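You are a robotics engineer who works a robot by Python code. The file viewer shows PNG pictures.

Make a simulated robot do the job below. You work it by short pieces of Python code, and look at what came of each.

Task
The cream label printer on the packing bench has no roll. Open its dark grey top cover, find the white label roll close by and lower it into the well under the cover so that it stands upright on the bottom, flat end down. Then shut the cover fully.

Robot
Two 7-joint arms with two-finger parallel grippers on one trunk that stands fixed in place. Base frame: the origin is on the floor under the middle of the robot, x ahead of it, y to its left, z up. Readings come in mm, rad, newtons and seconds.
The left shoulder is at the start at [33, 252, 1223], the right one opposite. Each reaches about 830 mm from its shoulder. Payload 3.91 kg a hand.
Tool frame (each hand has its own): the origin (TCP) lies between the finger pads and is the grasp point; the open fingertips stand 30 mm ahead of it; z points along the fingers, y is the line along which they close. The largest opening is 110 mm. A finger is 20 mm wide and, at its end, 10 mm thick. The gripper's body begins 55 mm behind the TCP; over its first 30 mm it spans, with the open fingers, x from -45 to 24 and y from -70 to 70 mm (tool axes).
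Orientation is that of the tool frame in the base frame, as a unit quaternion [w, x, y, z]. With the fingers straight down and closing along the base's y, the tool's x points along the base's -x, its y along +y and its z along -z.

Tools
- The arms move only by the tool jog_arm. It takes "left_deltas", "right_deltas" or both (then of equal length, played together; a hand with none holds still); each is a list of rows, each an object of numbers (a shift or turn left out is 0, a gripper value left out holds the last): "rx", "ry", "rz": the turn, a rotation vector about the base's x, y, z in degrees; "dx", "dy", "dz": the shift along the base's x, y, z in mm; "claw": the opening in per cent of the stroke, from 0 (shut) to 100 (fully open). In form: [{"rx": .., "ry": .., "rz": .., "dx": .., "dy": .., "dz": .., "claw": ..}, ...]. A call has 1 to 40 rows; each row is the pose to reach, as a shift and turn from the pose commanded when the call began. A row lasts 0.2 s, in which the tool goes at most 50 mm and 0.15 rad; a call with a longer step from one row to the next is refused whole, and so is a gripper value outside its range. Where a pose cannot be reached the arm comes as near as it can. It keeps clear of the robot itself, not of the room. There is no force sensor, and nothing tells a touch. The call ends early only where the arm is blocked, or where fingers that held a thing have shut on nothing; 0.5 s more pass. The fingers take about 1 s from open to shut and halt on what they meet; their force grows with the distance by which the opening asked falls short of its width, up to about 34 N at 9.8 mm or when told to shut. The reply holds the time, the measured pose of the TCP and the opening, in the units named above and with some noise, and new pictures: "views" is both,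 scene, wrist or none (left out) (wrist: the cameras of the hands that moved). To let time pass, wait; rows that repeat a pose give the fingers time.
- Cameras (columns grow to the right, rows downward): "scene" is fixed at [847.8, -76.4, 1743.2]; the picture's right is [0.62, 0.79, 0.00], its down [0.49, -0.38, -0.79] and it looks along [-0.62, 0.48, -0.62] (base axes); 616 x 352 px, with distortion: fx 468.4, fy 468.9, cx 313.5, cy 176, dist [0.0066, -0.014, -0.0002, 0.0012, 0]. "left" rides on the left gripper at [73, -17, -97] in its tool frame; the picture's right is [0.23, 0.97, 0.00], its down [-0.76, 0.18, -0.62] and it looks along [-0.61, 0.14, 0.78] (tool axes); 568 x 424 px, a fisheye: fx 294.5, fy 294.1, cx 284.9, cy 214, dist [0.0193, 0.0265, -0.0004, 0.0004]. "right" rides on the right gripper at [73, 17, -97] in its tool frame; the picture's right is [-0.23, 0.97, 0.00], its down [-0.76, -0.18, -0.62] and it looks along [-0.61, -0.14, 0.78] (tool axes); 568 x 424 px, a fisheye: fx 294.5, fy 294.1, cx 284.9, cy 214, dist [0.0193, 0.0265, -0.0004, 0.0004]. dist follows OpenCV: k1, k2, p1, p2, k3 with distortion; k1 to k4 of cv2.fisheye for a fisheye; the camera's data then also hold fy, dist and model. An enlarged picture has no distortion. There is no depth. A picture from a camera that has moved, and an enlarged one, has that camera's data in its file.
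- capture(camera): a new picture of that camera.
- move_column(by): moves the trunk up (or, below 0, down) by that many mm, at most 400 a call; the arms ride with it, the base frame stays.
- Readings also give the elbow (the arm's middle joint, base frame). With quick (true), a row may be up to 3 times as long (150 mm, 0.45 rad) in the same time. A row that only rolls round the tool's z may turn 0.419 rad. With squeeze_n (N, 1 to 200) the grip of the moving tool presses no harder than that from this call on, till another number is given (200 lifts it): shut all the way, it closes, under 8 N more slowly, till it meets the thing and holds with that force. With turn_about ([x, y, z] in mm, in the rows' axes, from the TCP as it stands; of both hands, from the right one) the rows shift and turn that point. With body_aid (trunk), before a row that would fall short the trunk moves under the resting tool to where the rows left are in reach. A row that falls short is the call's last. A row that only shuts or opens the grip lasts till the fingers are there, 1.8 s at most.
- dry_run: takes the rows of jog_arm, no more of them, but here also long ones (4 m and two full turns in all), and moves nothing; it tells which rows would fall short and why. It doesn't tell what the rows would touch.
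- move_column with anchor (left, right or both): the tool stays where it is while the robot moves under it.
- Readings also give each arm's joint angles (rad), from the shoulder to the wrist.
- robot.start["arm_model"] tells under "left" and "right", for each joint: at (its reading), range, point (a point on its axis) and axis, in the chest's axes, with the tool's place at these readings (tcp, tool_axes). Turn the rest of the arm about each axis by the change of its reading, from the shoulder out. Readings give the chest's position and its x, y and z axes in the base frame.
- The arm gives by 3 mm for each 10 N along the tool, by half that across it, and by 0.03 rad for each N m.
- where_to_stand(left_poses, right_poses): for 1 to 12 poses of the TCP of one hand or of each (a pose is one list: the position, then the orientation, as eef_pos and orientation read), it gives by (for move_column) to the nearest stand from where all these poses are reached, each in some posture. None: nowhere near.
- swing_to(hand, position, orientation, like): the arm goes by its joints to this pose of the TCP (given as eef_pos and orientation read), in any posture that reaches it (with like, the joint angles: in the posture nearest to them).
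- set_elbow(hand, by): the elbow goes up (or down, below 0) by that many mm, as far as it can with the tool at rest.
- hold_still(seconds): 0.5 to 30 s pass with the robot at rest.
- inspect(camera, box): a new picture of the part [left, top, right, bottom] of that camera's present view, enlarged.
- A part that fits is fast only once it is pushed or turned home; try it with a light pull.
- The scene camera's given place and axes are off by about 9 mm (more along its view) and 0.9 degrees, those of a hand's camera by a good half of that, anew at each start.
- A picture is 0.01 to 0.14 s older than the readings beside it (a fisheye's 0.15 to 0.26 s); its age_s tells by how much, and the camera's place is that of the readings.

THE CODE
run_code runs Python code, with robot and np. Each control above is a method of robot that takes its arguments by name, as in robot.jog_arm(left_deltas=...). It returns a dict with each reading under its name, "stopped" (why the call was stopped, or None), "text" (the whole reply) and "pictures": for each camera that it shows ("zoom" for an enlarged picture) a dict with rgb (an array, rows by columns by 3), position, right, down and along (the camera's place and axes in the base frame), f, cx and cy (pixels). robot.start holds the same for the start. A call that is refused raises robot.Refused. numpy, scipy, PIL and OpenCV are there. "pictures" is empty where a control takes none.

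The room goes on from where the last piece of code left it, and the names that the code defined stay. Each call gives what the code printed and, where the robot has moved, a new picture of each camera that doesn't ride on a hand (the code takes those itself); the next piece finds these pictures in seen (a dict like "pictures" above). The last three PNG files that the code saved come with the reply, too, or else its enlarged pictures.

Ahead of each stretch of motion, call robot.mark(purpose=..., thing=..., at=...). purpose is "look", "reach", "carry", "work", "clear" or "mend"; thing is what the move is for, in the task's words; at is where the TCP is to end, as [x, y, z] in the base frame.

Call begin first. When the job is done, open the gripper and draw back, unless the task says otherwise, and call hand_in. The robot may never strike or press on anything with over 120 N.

Request:
begin()

```text
The code runs in /workdir/runs/start0.
time: 0.0
left_eef_pos: [201.1, 306.0, 1325.4]
left_orientation: [-0.001, 0.0, 1.0, 0.0]
left_gripper_width: 110.2
left_joint angles: [0.719, 2.358, 0.339, 2.211, -0.482, 1.682, -2.48]
left_elbow: [-46.6, 478.7, 1455.1]
right_eef_pos: [365.7, 10.8, 1305.0]
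right_orientation: [0.0, 0.0, 1.0, 0.0]
right_gripper_width: 110.0
right_joint angles: [2.257, 0.129, -1.215, 1.529, -1.148, 1.965, -1.583]
right_elbow: [335.5, -265.6, 1366.0]
trunk travel left (down, up): [-477.0, 37.0]
chest position: [12.6, -0.4, 1228.7]
chest axes: [[0.9621, 0.0002, -0.2725], [-0.0002, 1.0, 0.0], [0.2725, 0.0001, 0.9621]]
at 0 s; pictures: scene
```

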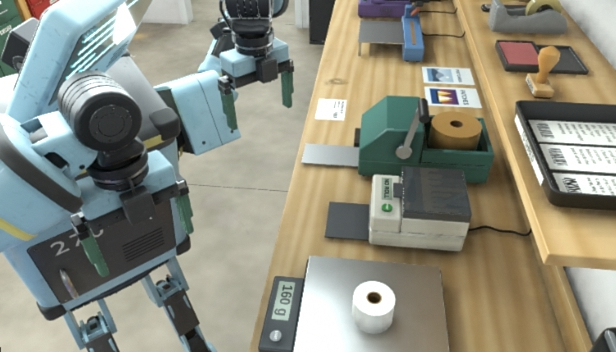

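```python
import json
from PIL import Image
print({k:v for k,v in robot.start.items() if k not in('pictures','text')})
p=robot.start['pictures']['scene']
print({k:v for k,v in p.items() if k!='rgb'})
def save(p,name,s=1):
    im=Image.fromarray(p['rgb']); 
    if s!=1: im=im.resize((int(im.width*s),int(im.height*s)),Image.LANCZOS)
    im.save(name)
z1=robot.inspect(camera='scene',box=[315,150,495,270])['pictures']['zoom']
z2=robot.inspect(camera='scene',box=[250,240,460,352])['pictures']['zoom']
print({k:v for k,v in z1.items() if k!='rgb'}, z1['rgb'].shape)
save(z1,'z1.png');save(z2,'z2.png');save(p,'s.png',2)
```

```text
{'stopped': None, 'time': 0.0, 'left_eef_pos': [201.1, 306.0, 1325.4], 'left_orientation': [-0.001, 0.0, 1.0, 0.0], 'left_gripper_width': 110.2, 'left_joint angles': [0.719, 2.358, 0.339, 2.211, -0.482, 1.682, -2.48], 'left_elbow': [-46.6, 478.7, 1455.1], 'right_eef_pos': [365.7, 10.8, 1305.0], 'right_orientation': [0.0, 0.0, 1.0, 0.0], 'right_gripper_width': 110.0, 'right_joint angles': [2.257, 0.129, -1.215, 1.529, -1.148, 1.965, -1.583], 'right_elbow': [335.5, -265.6, 1366.0], 'trunk travel left (down, up)': [-477.0, 37.0], 'chest position': [12.6, -0.4, 1228.7], 'chest axes': [[0.9621, 0.0002, -0.2725], [-0.0002, 1.0, 0.0], [0.2725, 0.0001, 0.9621]], 'arm_model': {'left': {'at': [0.71908, 2.35742, 0.33807, 2.21098, -0.48119, 1.68232, -2.47959], 'range': [[-1.15192, 2.96706], [-0.40143, 2.56563], [-2.56563, 2.56563], [0.03491, 2.51327], [-2.86234, 2.86234], [-2.00713, 2.00713], [-3.00197, 3.00197]], 'point': [[20.0, 182.0, 0.0], [20.0, 252.0, 0.0], [-26.6, 322.5, 53.2], [-118.5, 480.0, 201.2], [-48.6, 432.8, 259.9], [102.7, 305.3, 327.1], [117.7, 305.3, 274.2]], 'axis': [[0.0, -1.0, 0.0], [0.7525, 0.0, 0.6586], [0.4663, -0.7063, -0.5327], [0.6884,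 0.6679, -0.2829], [-0.7241, 0.6102, -0.3215], [0.5908, 0.7893, 0.1674], [-0.2731, 0.0003, 0.962]], 'slides': [False, False, False, False, False, False, False], 'tcp': [154.6, 305.3, 144.3], 'tool_axes': [[-0.962, -0.0009, -0.2731], [-0.0008, 1.0, -0.0006], [0.2731, -0.0003, -0.962]]}, 'right': {'at': [2.25671, 0.1295, -1.21545, 1.52804, -1.14808, 1.96489, -1.58336], 'range': [[-1.15192, 2.96706], [-0.40143, 2.56563], [-2.56563, 2.56563], [0.03491, 2.51327], [-2.86234, 2.86234], [-2.00713, 2.00713], [-3.00197, 3.00197]], 'point': [[20.0, -182.0, 0.0], [20.0, -252.0, 0.0], [96.6, -264.9, 62.7], [271.6, -267.1, 219.4], [285.5, -181.4, 274.4], [265.9, 11.5, 352.2], [280.9, 11.5, 299.3]], 'axis': [[0.0, -1.0, 0.0], [0.6333, 0.0, -0.7739], [0.7674, -0.1291, 0.628], [-0.6285, -0.345, 0.6971], [-0.0938, 0.9233, 0.3724], [-0.962, 0.0123, -0.2729], [0.2729, 0.0, -0.962]], 'slides': [False, False, False, False, False, False, False], 'tcp': [317.8, 11.5, 169.4], 'tool_axes': [[-0.962, -0.0002, -0.2729], [-0.0002, 1.0, -0.0001], [0.2729, 0.0, -0.962]]}}}
{'position': array([ 847.8,  -76.4, 1743.2]), 'right': array([0.6151, 0.7885, 0.    ]), 'down': array([ 0.4884, -0.381 , -0.785 ]), 'along': array([-0.619 ,  0.4829, -0.6195]), 'f': 468.4, 'cx': 313.5, 'cy': 176.0, 'fy': 468.9, 'dist': array([ 0.0066, -0.014 , -0.0002,  0.0012,  0.    ]), 'model': 'radial', 'age_s': 0.102}
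{'position': array([ 847.8,  -76.4, 1743.2]), 'right': array([0.6151, 0.7885, 0.    ]), 'down': array([ 0.4884, -0.381 , -0.785 ]), 'along': array([-0.619 ,  0.4829, -0.6195]), 'f': 1378.8, 'cx': 39.2, 'cy': 76.3, 'age_s': 0.102} (353, 616, 3)
at 0 s; pictures: z1.png, z2.png, s.png
```

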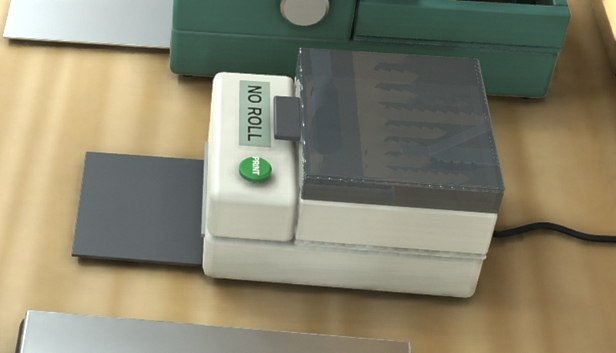

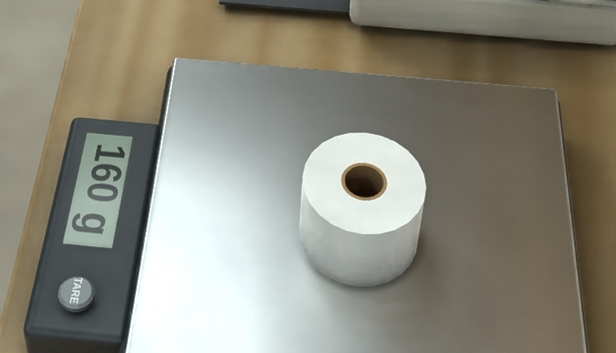

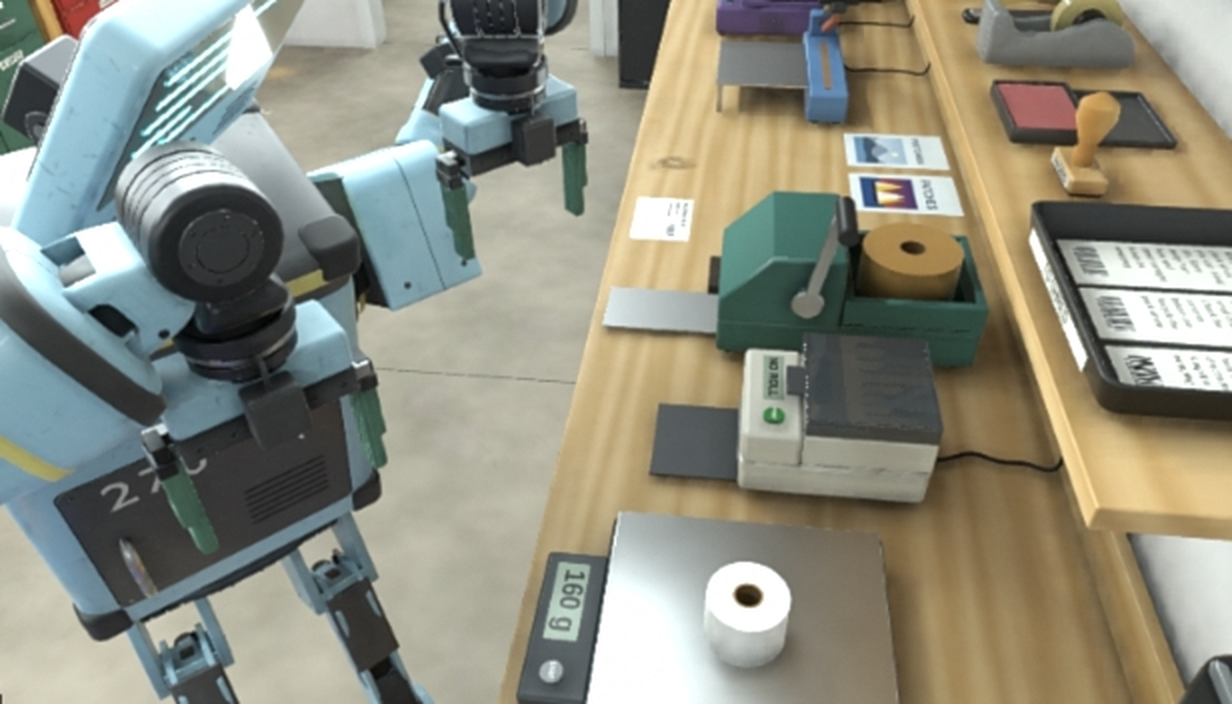

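```python
L0=robot.capture(camera='left')['pictures']['left']
R0=robot.capture(camera='right')['pictures']['right']
S0=robot.capture(camera='scene')['pictures']['scene']
for q in (L0,R0): print({k:v for k,v in q.items() if k!='rgb'})
save(L0,'l.png',2);save(R0,'r.png',2)
```

```text
{'position': array([ 127.1,  288.2, 1421.8]), 'right': array([-2.272e-01,  9.739e-01,  5.000e-04]), 'down': array([0.7617, 0.1773, 0.6231]), 'along': array([ 0.6067,  0.142 , -0.7821]), 'f': 294.5, 'cx': 284.9, 'cy': 214.0, 'fy': 294.1, 'dist': array([ 0.0193,  0.0265, -0.0004,  0.0004]), 'model': 'fisheye', 'age_s': 0.166}
{'position': array([ 292.1,   28.8, 1401.7]), 'right': array([ 2.264e-01,  9.740e-01, -8.000e-04]), 'down': array([ 0.763 , -0.1767,  0.6218]), 'along': array([ 0.6055, -0.1414, -0.7831]), 'f': 294.5, 'cx': 284.9, 'cy': 214.0, 'fy': 294.1, 'dist': array([ 0.0193,  0.0265, -0.0004,  0.0004]), 'model': 'fisheye', 'age_s': 0.226}
at 0 s; pictures: l.png, r.png
```

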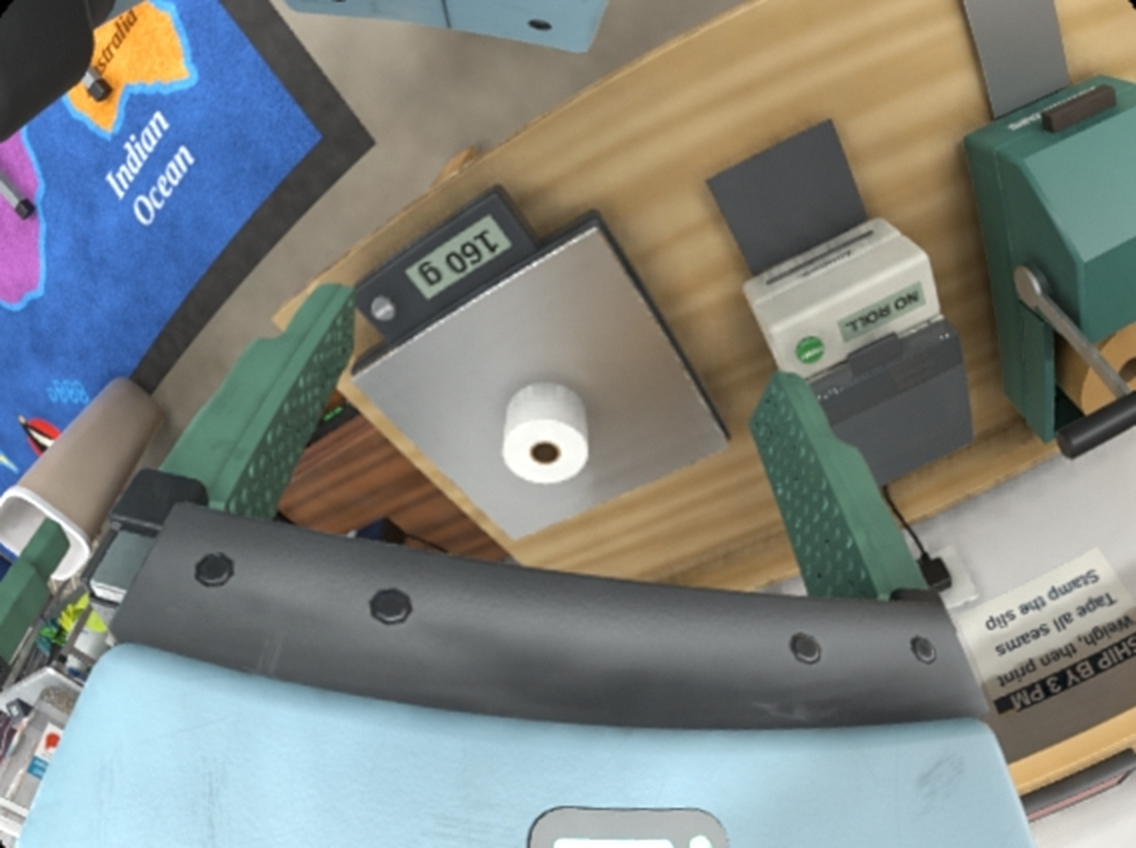

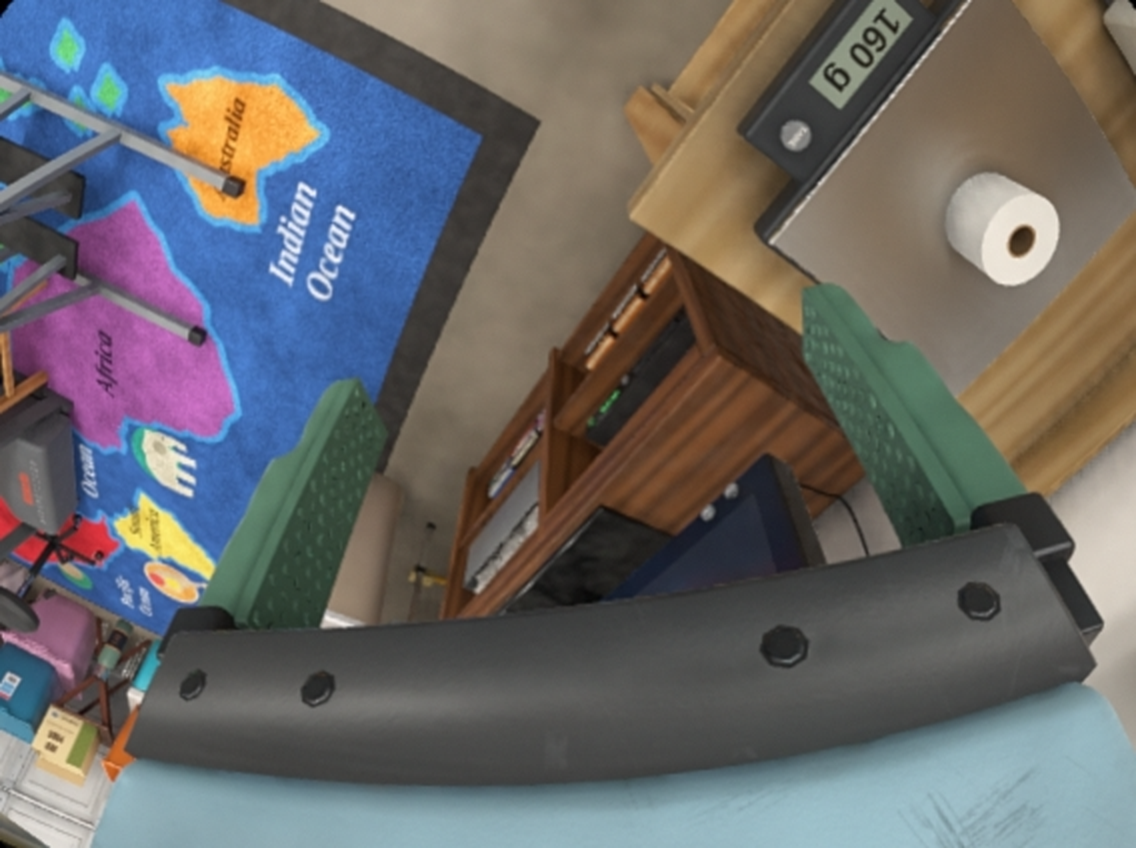

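```python
import cv2
def ray(p,u,v):
    f=p['f'];fy=p.get('fy',f)
    K=np.array([[f,0,p['cx']],[0,fy,p['cy']],[0,0,1.]])
    pt=np.array([[[u,v]]],float)
    m=p.get('model')
    if m=='fisheye': xy=cv2.fisheye.undistortPoints(pt,K,np.array(p['dist'],float))[0,0]
    elif m=='radial': xy=cv2.undistortPoints(pt,K,np.array(p['dist'],float))[0,0]
    else: xy=np.array([(u-p['cx'])/f,(v-p['cy'])/fy])
    d=np.array(p['right'])*xy[0]+np.array(p['down'])*xy[1]+np.array(p['along'])
    return np.array(p['position'],float),d/np.linalg.norm(d)
def proj(p,X):
    X=np.atleast_2d(np.array(X,float))-p['position']
    c=np.stack([X@p['right'],X@p['down'],X@p['along']],1)
    f=p['f'];fy=p.get('fy',f)
    K=np.array([[f,0,p['cx']],[0,fy,p['cy']],[0,0,1.]])
    m=p.get('model')
    if m=='fisheye': return cv2.fisheye.projectPoints(c[None],np.zeros(3),np.zeros(3),K,np.array(p['dist'],float))[0][0]
    if m=='radial': return cv2.projectPoints(c,np.zeros(3),np.zeros(3),K,np.array(p['dist'],float))[0][:,0]
    return np.stack([c[:,0]/c[:,2]*f+p['cx'],c[:,1]/c[:,2]*fy+p['cy']],1)
def tri(*rs):
    A=np.zeros((3,3));b=np.zeros(3)
    for o,d in rs:
        M=np.eye(3)-np.outer(d,d);A+=M;b+=M@o
    X=np.linalg.solve(A,b)
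    return X,[float(np.linalg.norm(np.cross(X-o,d))) for o,d in rs]
def onz(r,z):
    o,d=r;return o+d*(z-o[2])/d[2]
zl=robot.inspect(camera='left',box=[350,90,510,260])['pictures']['zoom']
zl2=robot.inspect(camera='left',box=[160,80,380,280])['pictures']['zoom']
zr=robot.inspect(camera='right',box=[360,0,568,200])['pictures']['zoom']
for q in (zl,zl2,zr): print({k:v for k,v in q.items() if k!='rgb'},q['rgb'].shape)
save(zl,'a.png',2);save(zl2,'b.png',2);save(zr,'c.png',2)
```

```text
{'position': array([ 127.1,  288.2, 1421.8]), 'right': array([-2.272e-01,  9.739e-01,  5.000e-04]), 'down': array([0.7617, 0.1773, 0.6231]), 'along': array([ 0.6067,  0.142 , -0.7821]), 'f': 737.9, 'cx': -166.7, 'cy': 415.5, 'age_s': 0.166} (568, 568, 3)
{'position': array([ 127.1,  288.2, 1421.8]), 'right': array([-2.272e-01,  9.739e-01,  5.000e-04]), 'down': array([0.7617, 0.1773, 0.6231]), 'along': array([ 0.6067,  0.142 , -0.7821]), 'f': 676.6, 'cx': 326.0, 'cy': 377.2, 'age_s': 0.166} (568, 568, 3)
{'position': array([ 292.1,   28.8, 1401.7]), 'right': array([ 2.264e-01,  9.740e-01, -8.000e-04]), 'down': array([ 0.763 , -0.1767,  0.6218]), 'along': array([ 0.6055, -0.1414, -0.7831]), 'f': 271.0, 'cx': -13.4, 'cy': 581.0, 'age_s': 0.226} (568, 568, 3)
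at 0 s; pictures: a.png, b.png, c.png
```

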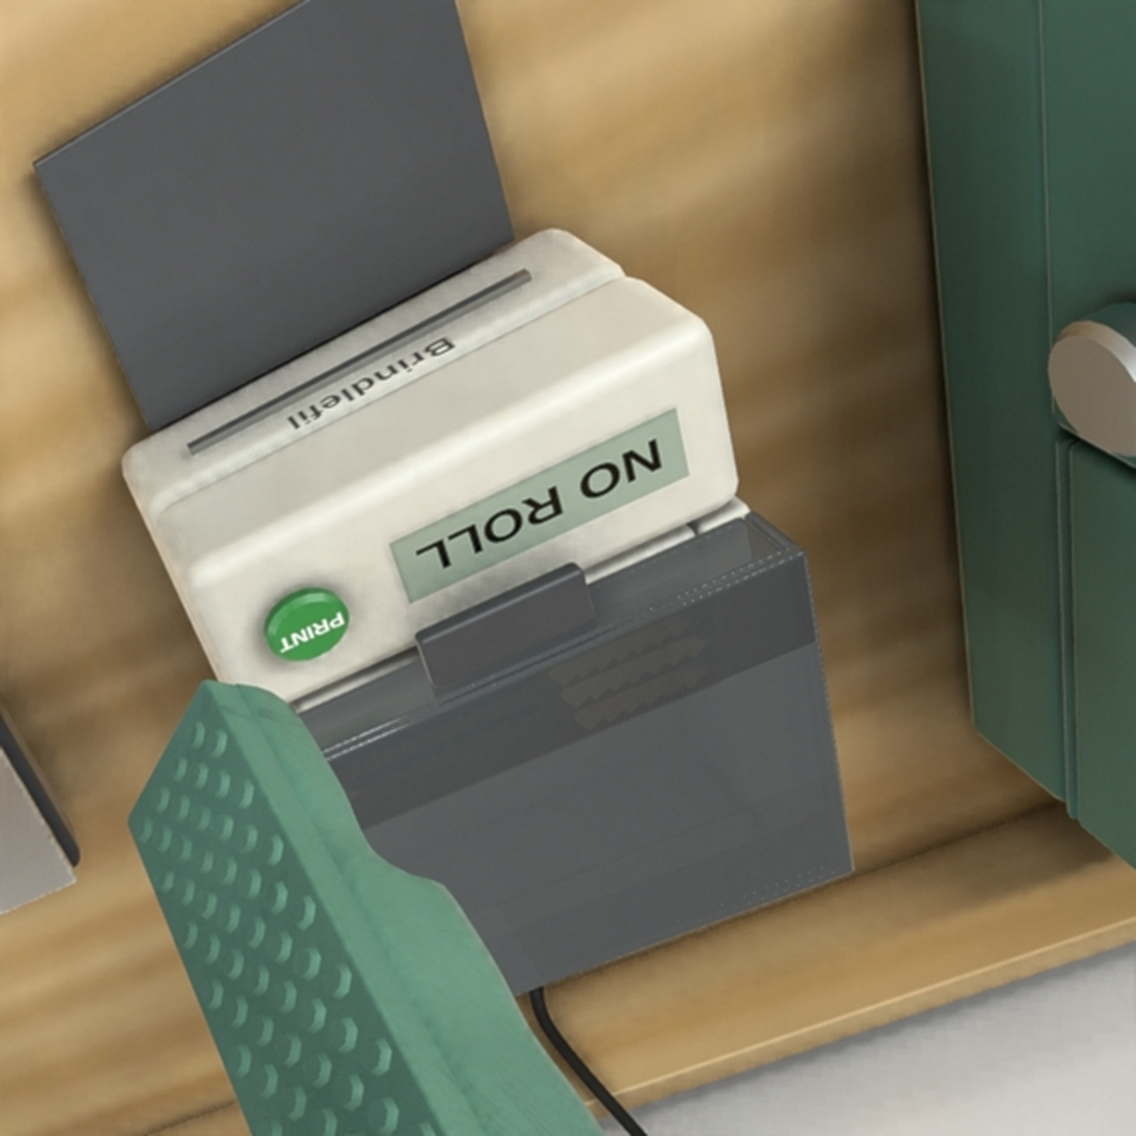

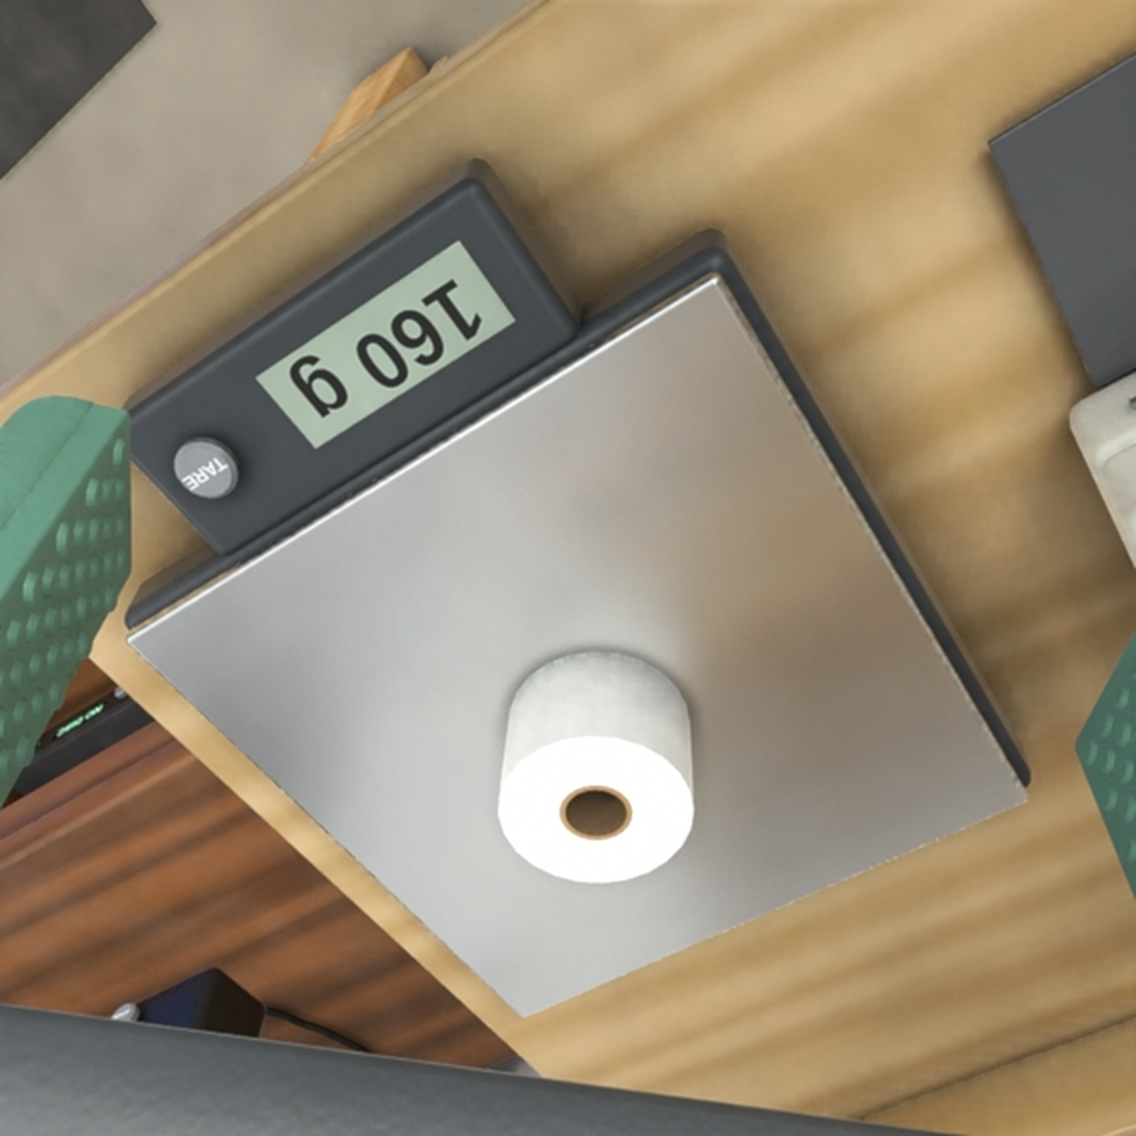

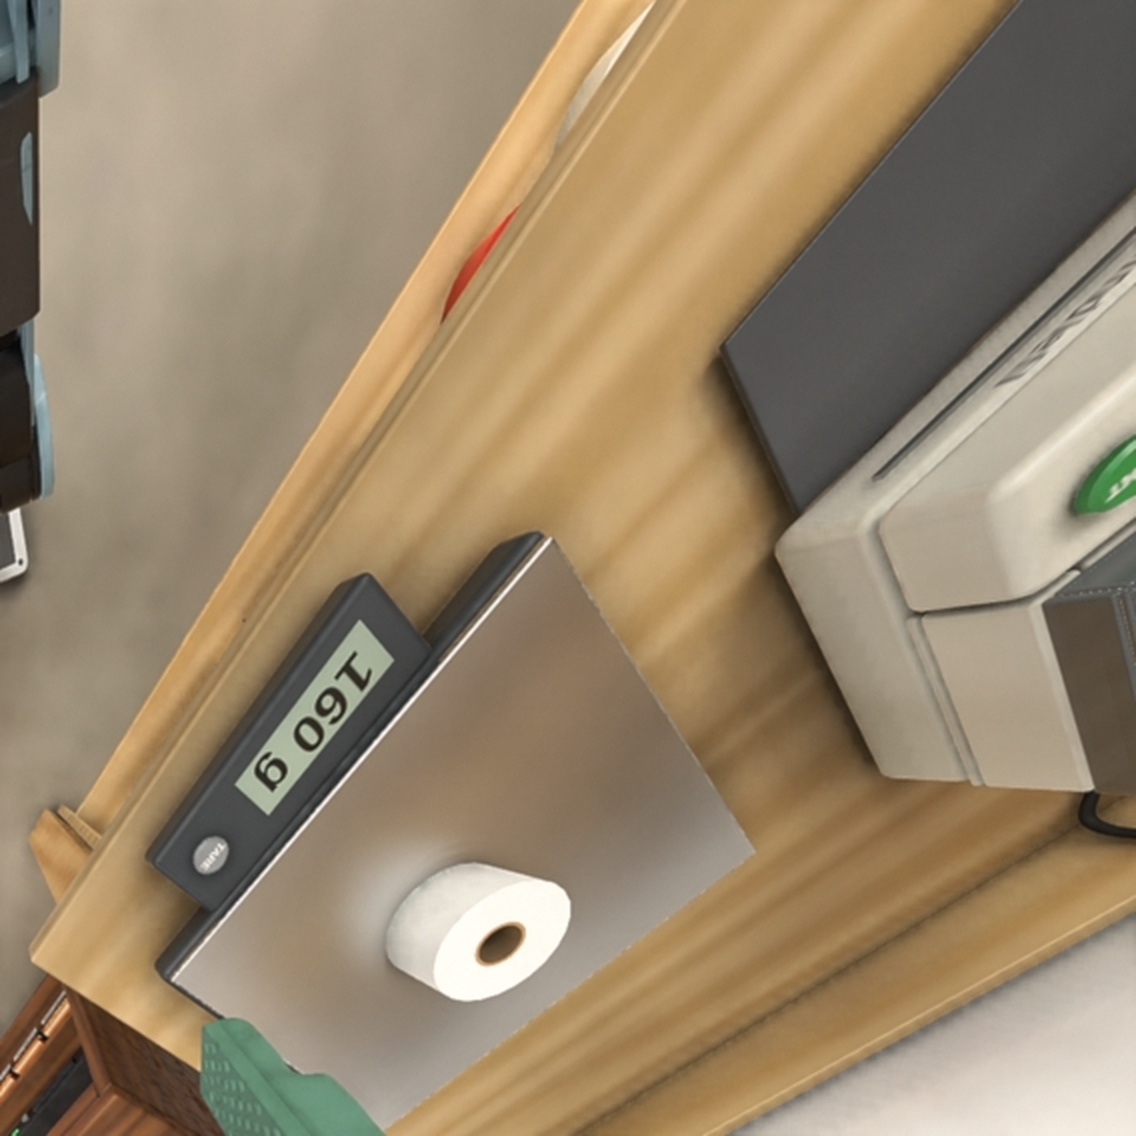

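```python
def r2(p,u,v,s=2): return ray(p,(u+.5)/s-.5,(v+.5)/s-.5)
obs={
'roll':[(z2,364,182,1),(zl2,596,812,2),(zr,501,944,2)],
'scA':[(z2,175,59,1),(zl2,716,277,2),(zr,551,538,2)],
'scB':[(z2,556,90,1),(zl2,1027,799,2),(zr,755,852,2)],
'scC':[(zl2,128,639,2),(zr,172,979,2)],
'tare':[(z2,75,292,1),(zl2,204,470,2),(zr,212,856,2)],
'disp1':[(z2,87,133,1),(zl2,459,240,2),(zr,360,620,2)],
'disp2':[(z2,128,136,1),(zl2,515,319,2),(zr,394,663,2)],
'disp3':[(z2,111,247,1),(zl2,316,448,2),(zr,268,815,2)],
'disp4':[(z2,63,243,1),(zl2,256,377,2),(zr,235,785,2)],
'trayR':[(z1,72,255,1),(zl,35,163,2),(zr,724,347,2)],
'print':[(z1,255,167,1),(zl,307,627,2)],
'covFL':[(z1,299,48,1),(zl,805,552,2)],
'covBL':[(z1,479,58,1),(zl,853,871,2)],
'covFR':[(z1,303,177,1),(zr,1118,592,2)],
'tabL':[(z1,274,96,1),(zl,582,569,2)],
'tabR':[(z1,274,135,1),(zl,418,640,2)],
'nr1':[(z1,241,80,1),(zl,677,408,2)],
'nr2':[(z1,271,82,1),(zl,689,475,2)],
'nr3':[(z1,271,147,1),(zl,411,603,2)],
'nr4':[(z1,238,145,1),(zl,389,543,2)],
}
P={}
for k,o in obs.items():
    X,e=tri(*[r2(*a) for a in o]);P[k]=X;print(k,X.round(1),np.round(e,1))
z3=robot.inspect(camera='scene',box=[365,160,475,230])['pictures']['zoom'];save(z3,'a.png',2)
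z4=robot.inspect(camera='scene',box=[365,195,475,258])['pictures']['zoom'];save(z4,'b.png',2)
zl3=robot.inspect(camera='left',box=[400,145,490,235])['pictures']['zoom'];save(zl3,'c.png',2)
```

```text
roll [ 482.   351.2 1015.4] [2.  6.2 4.5]
scA [281.7 350.6 957.7] [2.8 5.3 3. ]
scB [481.  551.4 958.3] [4.1 9.1 5.2]
scC [481.1 149.8 957. ] [3.5 3.5]
tare [398.2 179.7 953.2] [2.3 4.8 2.6]
disp1 [292.2 261.9 948.1] [2.6 4.6 2.2]
disp2 [315.3 284.2 950.2] [0.9 4.5 3.7]
disp3 [382.1 219.4 947.9] [2.5 4.5 2.2]
disp4 [358.9 195.9 947.1] [2.7 4.7 2.1]
trayR [227.3 437.8 919.1] [3.4 6.3 3.4]
print [ 317.6  546.6 1016. ] [5.3 5.3]
covFL [ 251.2  662.4 1038.1] [5.6 5.6]
covBL [ 354.4  768.5 1036.9] [8. 8.]
covFR [ 362.8  554.8 1039.9] [1.3 1.3]
tabL [ 274.7  610.  1028. ] [5.3 5.3]
tabR [ 308.6  575.4 1027.4] [5.2 5.2]
nr1 [ 228.3  619.7 1010.6] [5.7 5.7]
nr2 [ 246.   637.6 1010.3] [6.1 6.1]
nr3 [ 304.6  578.3 1010.4] [5.4 5.4]
nr4 [ 286.6  559.4 1010.9] [4.9 4.9]
at 0 s; pictures: a.png, b.png, c.png
```

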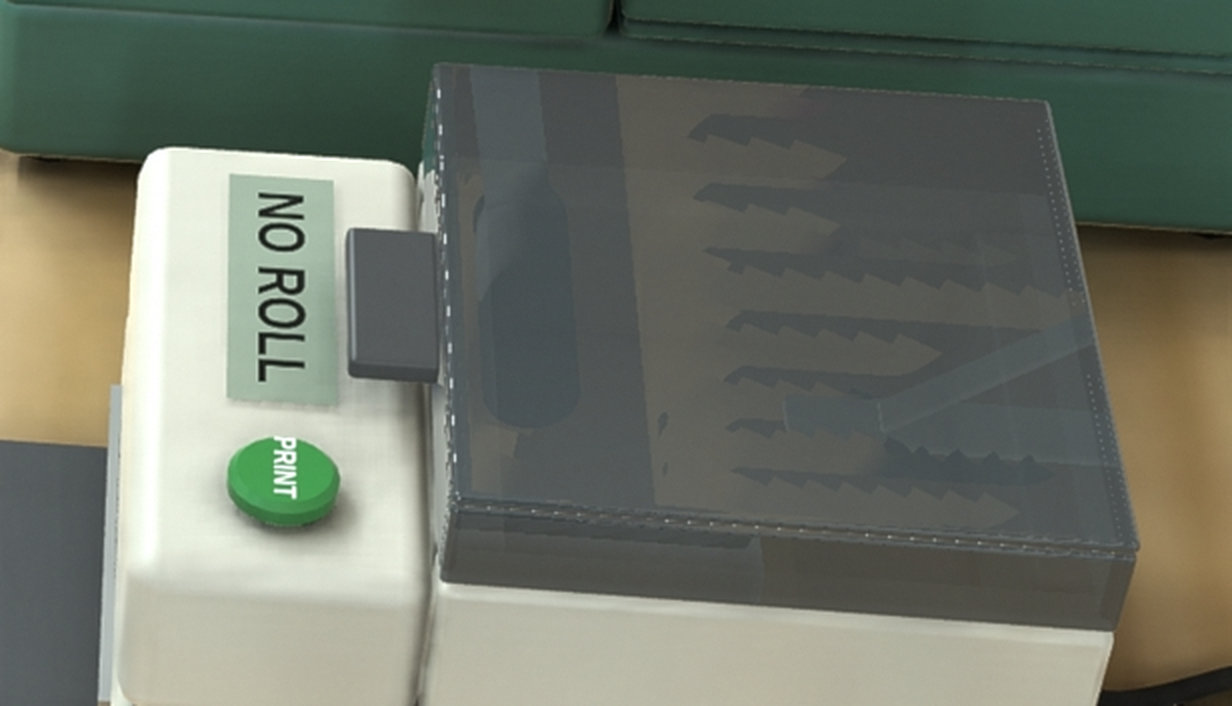

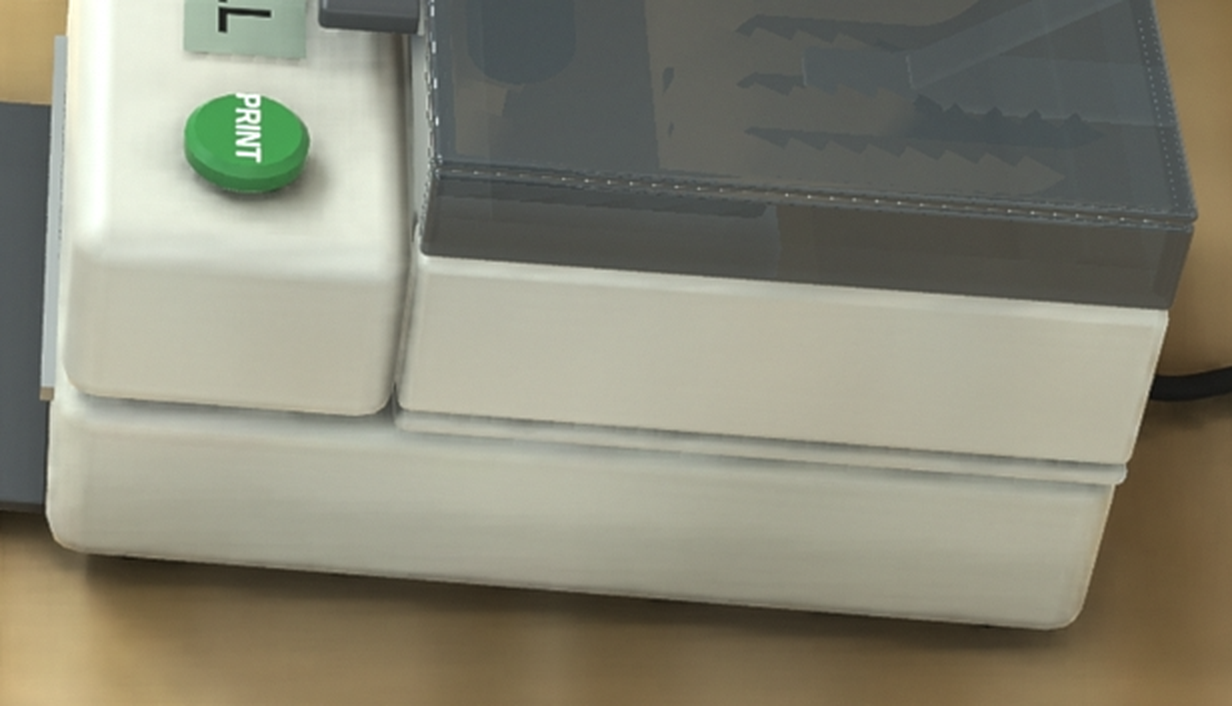

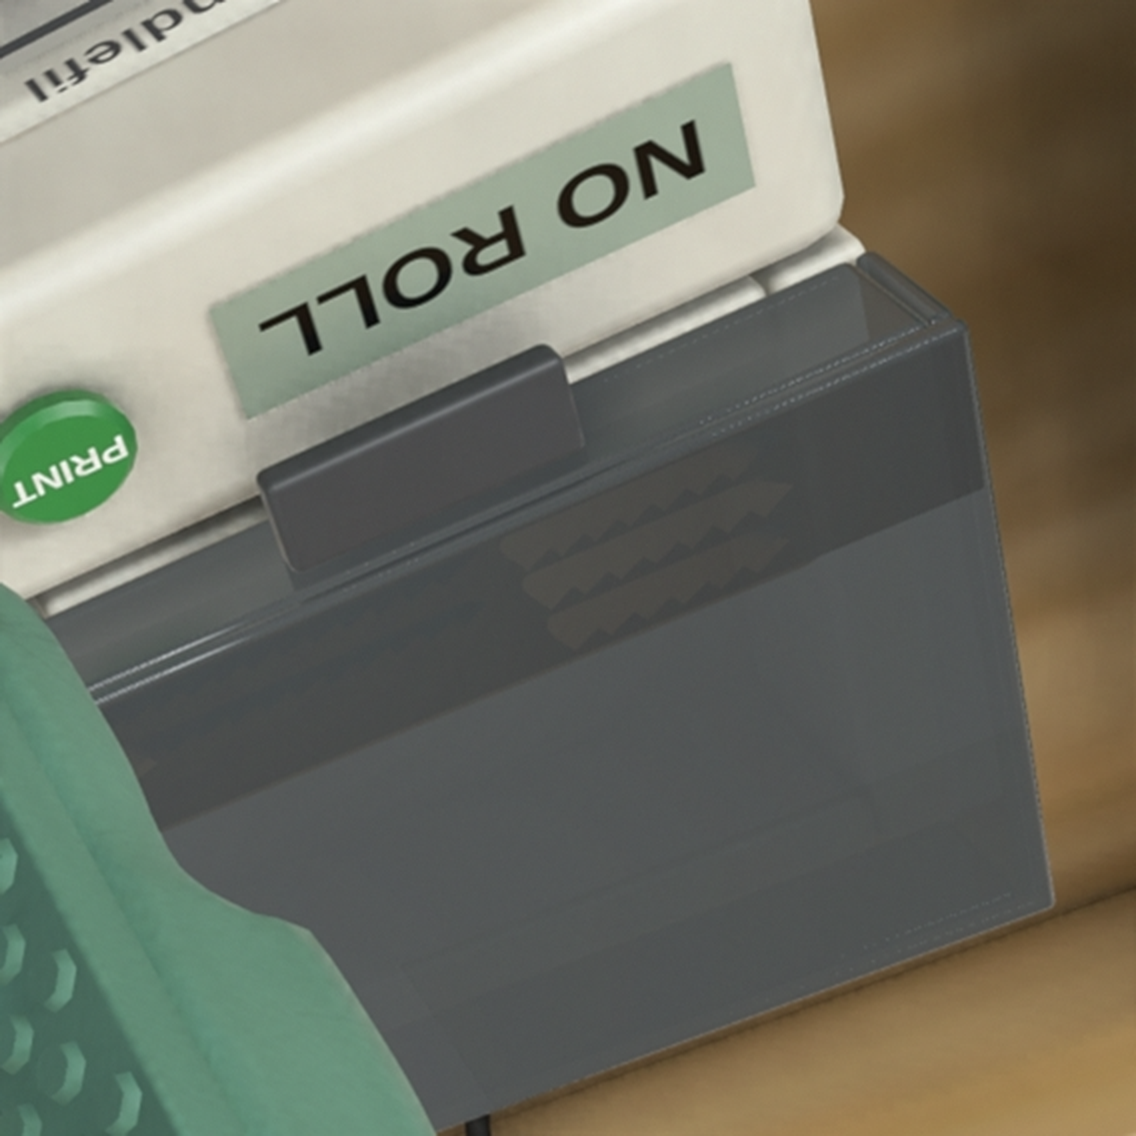

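```python
zl4=robot.inspect(camera='left',box=[440,250,568,424])['pictures']['zoom'];save(zl4,'a.png',2)
z5=robot.inspect(camera='scene',box=[190,0,330,140])['pictures']['zoom'];save(z5,'b.png',2)
z6=robot.inspect(camera='scene',box=[40,140,220,290])['pictures']['zoom'];save(z6,'c.png',2)
for q in (zl4,z5,z6): print({k:v for k,v in q.items() if k in('f','cx','cy')},q['rgb'].shape)
```

```text
{'f': 282.6, 'cx': -38.2, 'cy': -38.2} (568, 568, 3)
{'f': 1182.4, 'cx': 443.1, 'cy': 443.6} (353, 616, 3)
{'f': 1101.7, 'cx': 740.1, 'cy': 84.5} (353, 616, 3)
at 0 s; pictures: a.png, b.png, c.png
```

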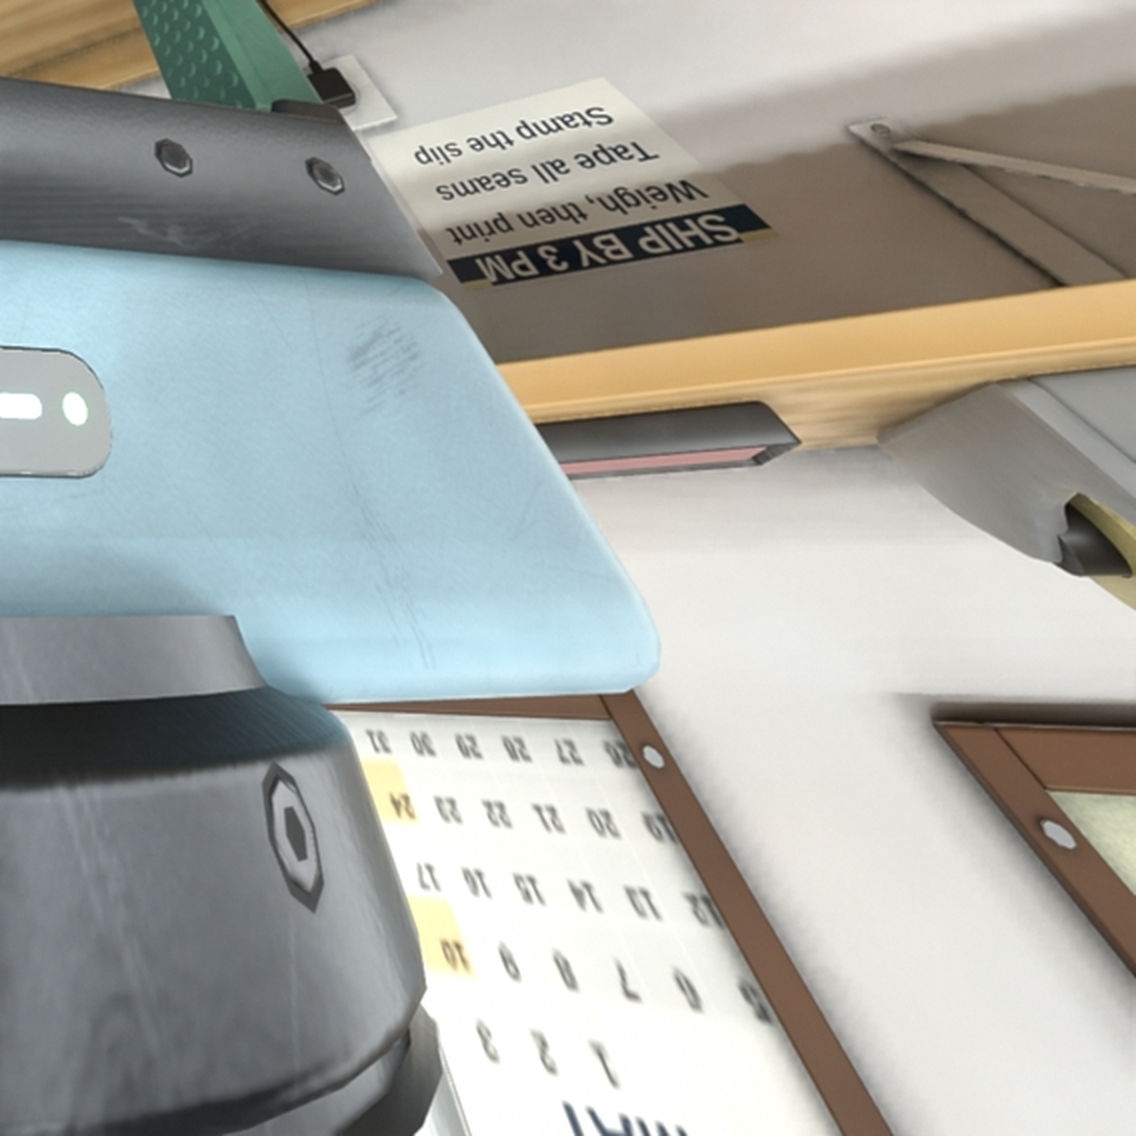

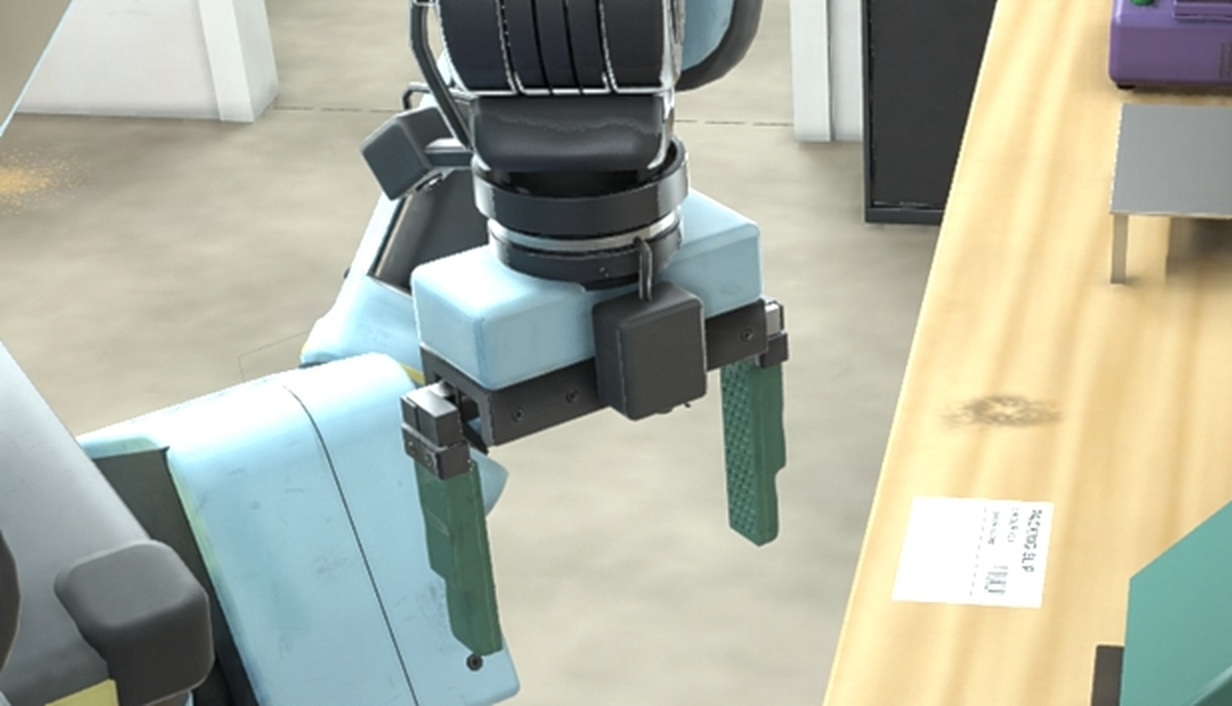

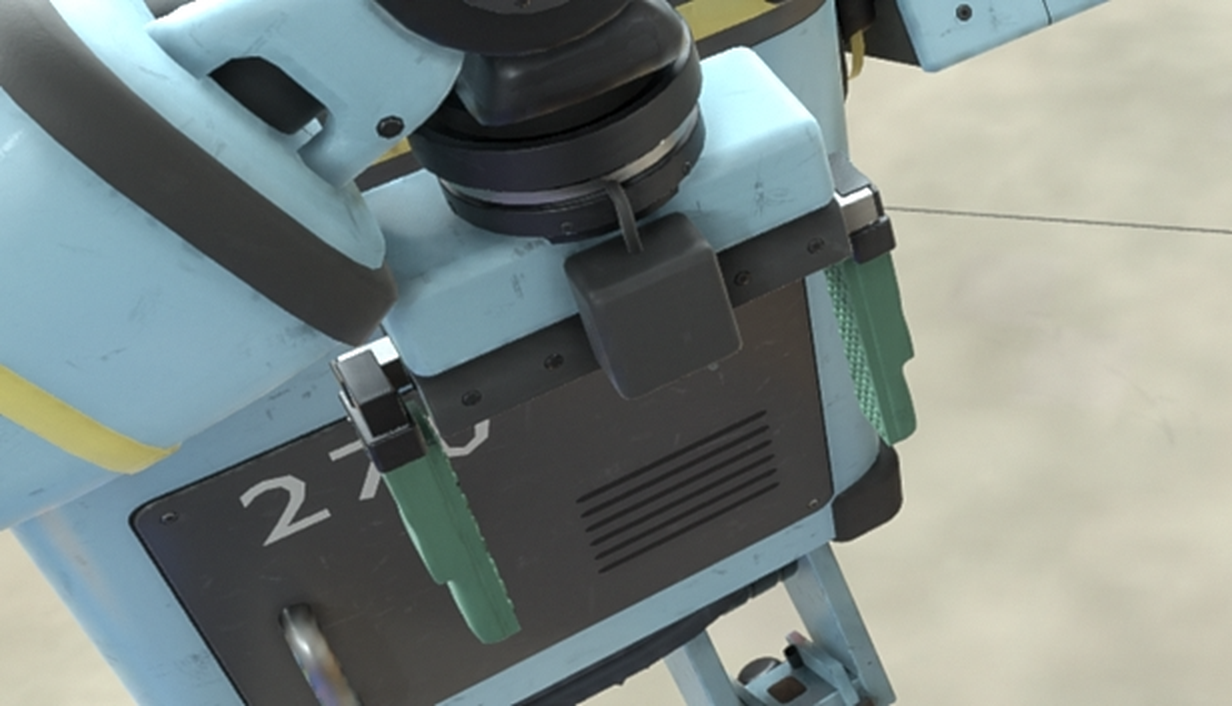

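```python
from scipy.spatial.transform import Rotation as Rot
from scipy.optimize import least_squares
def q2R(q): return Rot.from_quat([q[1],q[2],q[3],q[0]]).as_matrix()
def R2q(R):
    q=Rot.from_matrix(R).as_quat();return [float(q[3]),float(q[0]),float(q[1]),float(q[2])]
for q in (z1,z2,z3,z4,z5,z6,S0): q['cam']='scene'
for q in (L0,zl,zl2,zl3,zl4): q['cam']='left'
for q in (R0,zr): q['cam']='right'
COR={c:np.zeros(6) for c in('scene','left','right')}
def cor(p,C=None):
    c=(C or COR)[p['cam']]
    M=np.stack([p['right'],p['down'],p['along']],1)
    U_,_,Vt=np.linalg.svd(M);M=U_@Vt
    M2=M@Rot.from_rotvec(c[:3]).as_matrix()
    q=dict(p);q['position']=np.array(p['position'])+M@c[3:];q['right'],q['down'],q['along']=M2.T
    return q
st=robot.start
def tp(h,x,s=st): return np.array(s[h+'_eef_pos'])+q2R(s[h+'_orientation'])@np.array(x,float)
known=[(tp('left',[10,-55,30]),(zl2,128,412,2)),(tp('left',[-10,-55,30]),(zl2,131,575,2)),
(tp('left',[10,55,30]),(zl,204,681,2)),(tp('left',[-10,55,30]),(zl,128,818,2)),
(tp('left',[-10,55,30]),(z5,757,545,2)),(tp('left',[10,55,30]),(z5,729,525,2)),(tp('left',[-10,-55,30]),(z5,501,650,2)),
(tp('right',[-10,55,30]),(z6,890,445,2)),(tp('right',[-10,-55,30]),(z6,520,631,2)),
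(tp('right',[10,55,30]),(zr,203,1025,2)),(tp('right',[-10,55,30]),(zr,201,1092,2)),
(tp('right',[10,-55,30]),(R0,357,379,2)),(tp('right',[-10,-55,30]),(R0,388,432,2))]
for X,a in known:
    o,d=r2(*a);e=(X-o)-d*((X-o)@d);print(a[0]['cam'],e.round(1),((proj(a[0],X)[0]+.5)*2).round(),a[1:3])
```

```text
left [-2.7  0.1 -1.5] [133. 381.] (128, 412)
left [-1.9 -0.  -1.3] [135. 555.] (131, 575)
left [-2.5  1.6 -0.5] [229. 661.] (204, 681)
left [-1.   1.4  0.1] [145. 814.] (128, 818)
scene [ 1.6  0.8 -1.6] [762. 550.] (757, 545)
scene [ 0.8  0.1 -1.2] [731. 529.] (729, 525)
scene [0.5 1.8 0.5] [507. 648.] (501, 650)
scene [-0.8 -3.8 -0.3] [878. 450.] (890, 445)
scene [-1.8 -3.3  1.5] [505. 630.] (520, 631)
right [-3.1 -4.4 -3.1] [ 181. 1012.] (203, 1025)
right [-2.4 -4.5 -3.1] [ 181. 1082.] (201, 1092)
right [-3.7  0.5 -2.3] [356. 363.] (357, 379)
right [-2.7 -0.3 -1.7] [385. 422.] (388, 432)
at 0 s; pictures: none, as the robot has not moved
```

```python
obs.update({
'covFL':[(z3,434,63,2),(zl3,969,326,2)],
'covBL':[(z3,1049,101,2),(zl3,1055,905,2)],
'covFR':[(z3,456,502,2),(zr,1118,592,2)],
'nr1':[(z3,230,174,2),(zl3,731,62,2)],
'nr2':[(z3,333,180,2),(zl3,755,185,2)],
'nr3':[(z3,336,405,2),(zl3,248,420,2)],
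'nr4':[(z3,226,399,2),(zl3,208,308,2)],
'tabL':[(z3,353,229,2),(zl3,558,358,2)],
'tabR':[(z3,356,366,2),(zl3,264,486,2)],
'tabLb':[(z3,435,234,2),(zl3,585,446,2)],
'tabRb':[(z3,439,371,2),(zl3,296,573,2)],
})
obs.pop('print',None)
levels=[['scA','scB','scC'],['disp1','disp2','disp3','disp4'],['nr1','nr2','nr3','nr4'],['covFL','covBL','covFR']]
def BA(verbose=True):
    names=list(obs)
    def camray(a):
        p=a[0];o,d=r2(*a);M=np.stack([p['right'],p['down'],p['along']],1);U_,_,Vt=np.linalg.svd(M);M=U_@Vt
        return (['scene','left','right'].index(p['cam']),o,M,M.T@d)
    O=[(i,camray(a)) for i,k in enumerate(names) for a in obs[k]]
    Kn=[(X,camray(a)) for X,a in known]
    def res(x):
        C=x[:18].reshape(3,6);Xs=x[18:].reshape(-1,3);Rs=[Rot.from_rotvec(c[:3]).as_matrix() for c in C]
        r=[C[0,:3]/0.01,C[0,3:]/[5,5,9],C[1,:3]/0.006,C[1,3:]/3.5,C[2,:3]/0.006,C[2,3:]/3.5]
        def e(X,cr):
            ci,o,M,dc=cr;o=o+M@C[ci,3:];d=M@Rs[ci]@dc;t=(X-o)@d;return (X-o)-d*t,t
        for i,cr in O:
            ee,t=e(Xs[i],cr);r.append(ee/(0.3+t*0.0007))
        for X,cr in Kn:
            ee,t=e(X,cr);r.append(ee/1.0)
        for l in levels:
            z=np.array([Xs[names.index(k),2] for k in l]);r.append((z-z.mean())/0.3)
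        return np.concatenate(r)
    x0=np.concatenate([np.zeros(18)]+[tri(*[r2(*a) for a in obs[k]])[0] for k in names])
    s=least_squares(res,x0,x_scale=np.concatenate([np.tile([.01]*3+[5]*3,3),np.ones(len(names)*3)*5]),loss='soft_l1')
    for i,c in enumerate(('scene','left','right')): COR[c]=s.x[i*6:i*6+6]; print(c,np.degrees(COR[c][:3]).round(2),COR[c][3:].round(1))
    print('cost',s.cost)
    for i,k in enumerate(names):
        P[k]=s.x[18+3*i:21+3*i]
        if verbose: print(k,P[k].round(1),np.round(tri(*[rc(*a) for a in obs[k]])[1],1))
def rc(p,u,v,s=2): return r2(cor(p),u,v,s)
BA()
```

```text
scene [-0.42 -0.17  0.75] [ 2.6 -3.  -6.4]
left [-0.42  0.17  0.3 ] [ 0.7 -2.4 -4. ]
right [ 0.24 -0.4  -0.09] [-1.8 -3.4  5.2]
cost 21.43082359118266
roll [ 483.9  350.3 1007.8] [0.5 0.1 0.4]
scA [281.1 350.7 948.3] [0.2 0.3 0.3]
scB [483.9 553.6 948.3] [0.3 0.5 0.6]
scC [483.3 147.4 948.3] [0.5 0.5]
tare [398.  176.6 946.5] [0.2 0.1 0.2]
disp1 [291.4 260.2 940.2] [0.1 0.1 0.1]
disp2 [315.  283.9 940.3] [1.8 1.4 1.6]
disp3 [382.1 216.9 940.3] [0.3 0.5 0.5]
disp4 [358.5 193.  940.2] [0.3 0.1 0.4]
trayR [226.  439.8 907.8] [0.4 0.6 0.7]
covFL [ 252.  670. 1030.] [0.2 0.2]
covBL [ 357.2  774.8 1030. ] [0.2 0.2]
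covFR [ 363.2  555.3 1029.9] [0.3 0.3]
tabL [ 276.4  615.5 1020.7] [0.4 0.4]
tabR [ 311.   581.1 1019.4] [0.3 0.3]
nr1 [ 228.1  624.  1003.6] [0.2 0.2]
nr2 [ 246.2  642.  1003.6] [0.3 0.3]
nr3 [ 306.3  582.1 1003.6] [0. 0.]
nr4 [ 287.8  563.4 1003.6] [0.1 0.1]
tabLb [ 290.3  629.8 1021.2] [0.1 0.1]
tabRb [ 325.2  594.8 1021. ] [0.5 0.5]
at 0 s; pictures: none, as the robot has not moved
```

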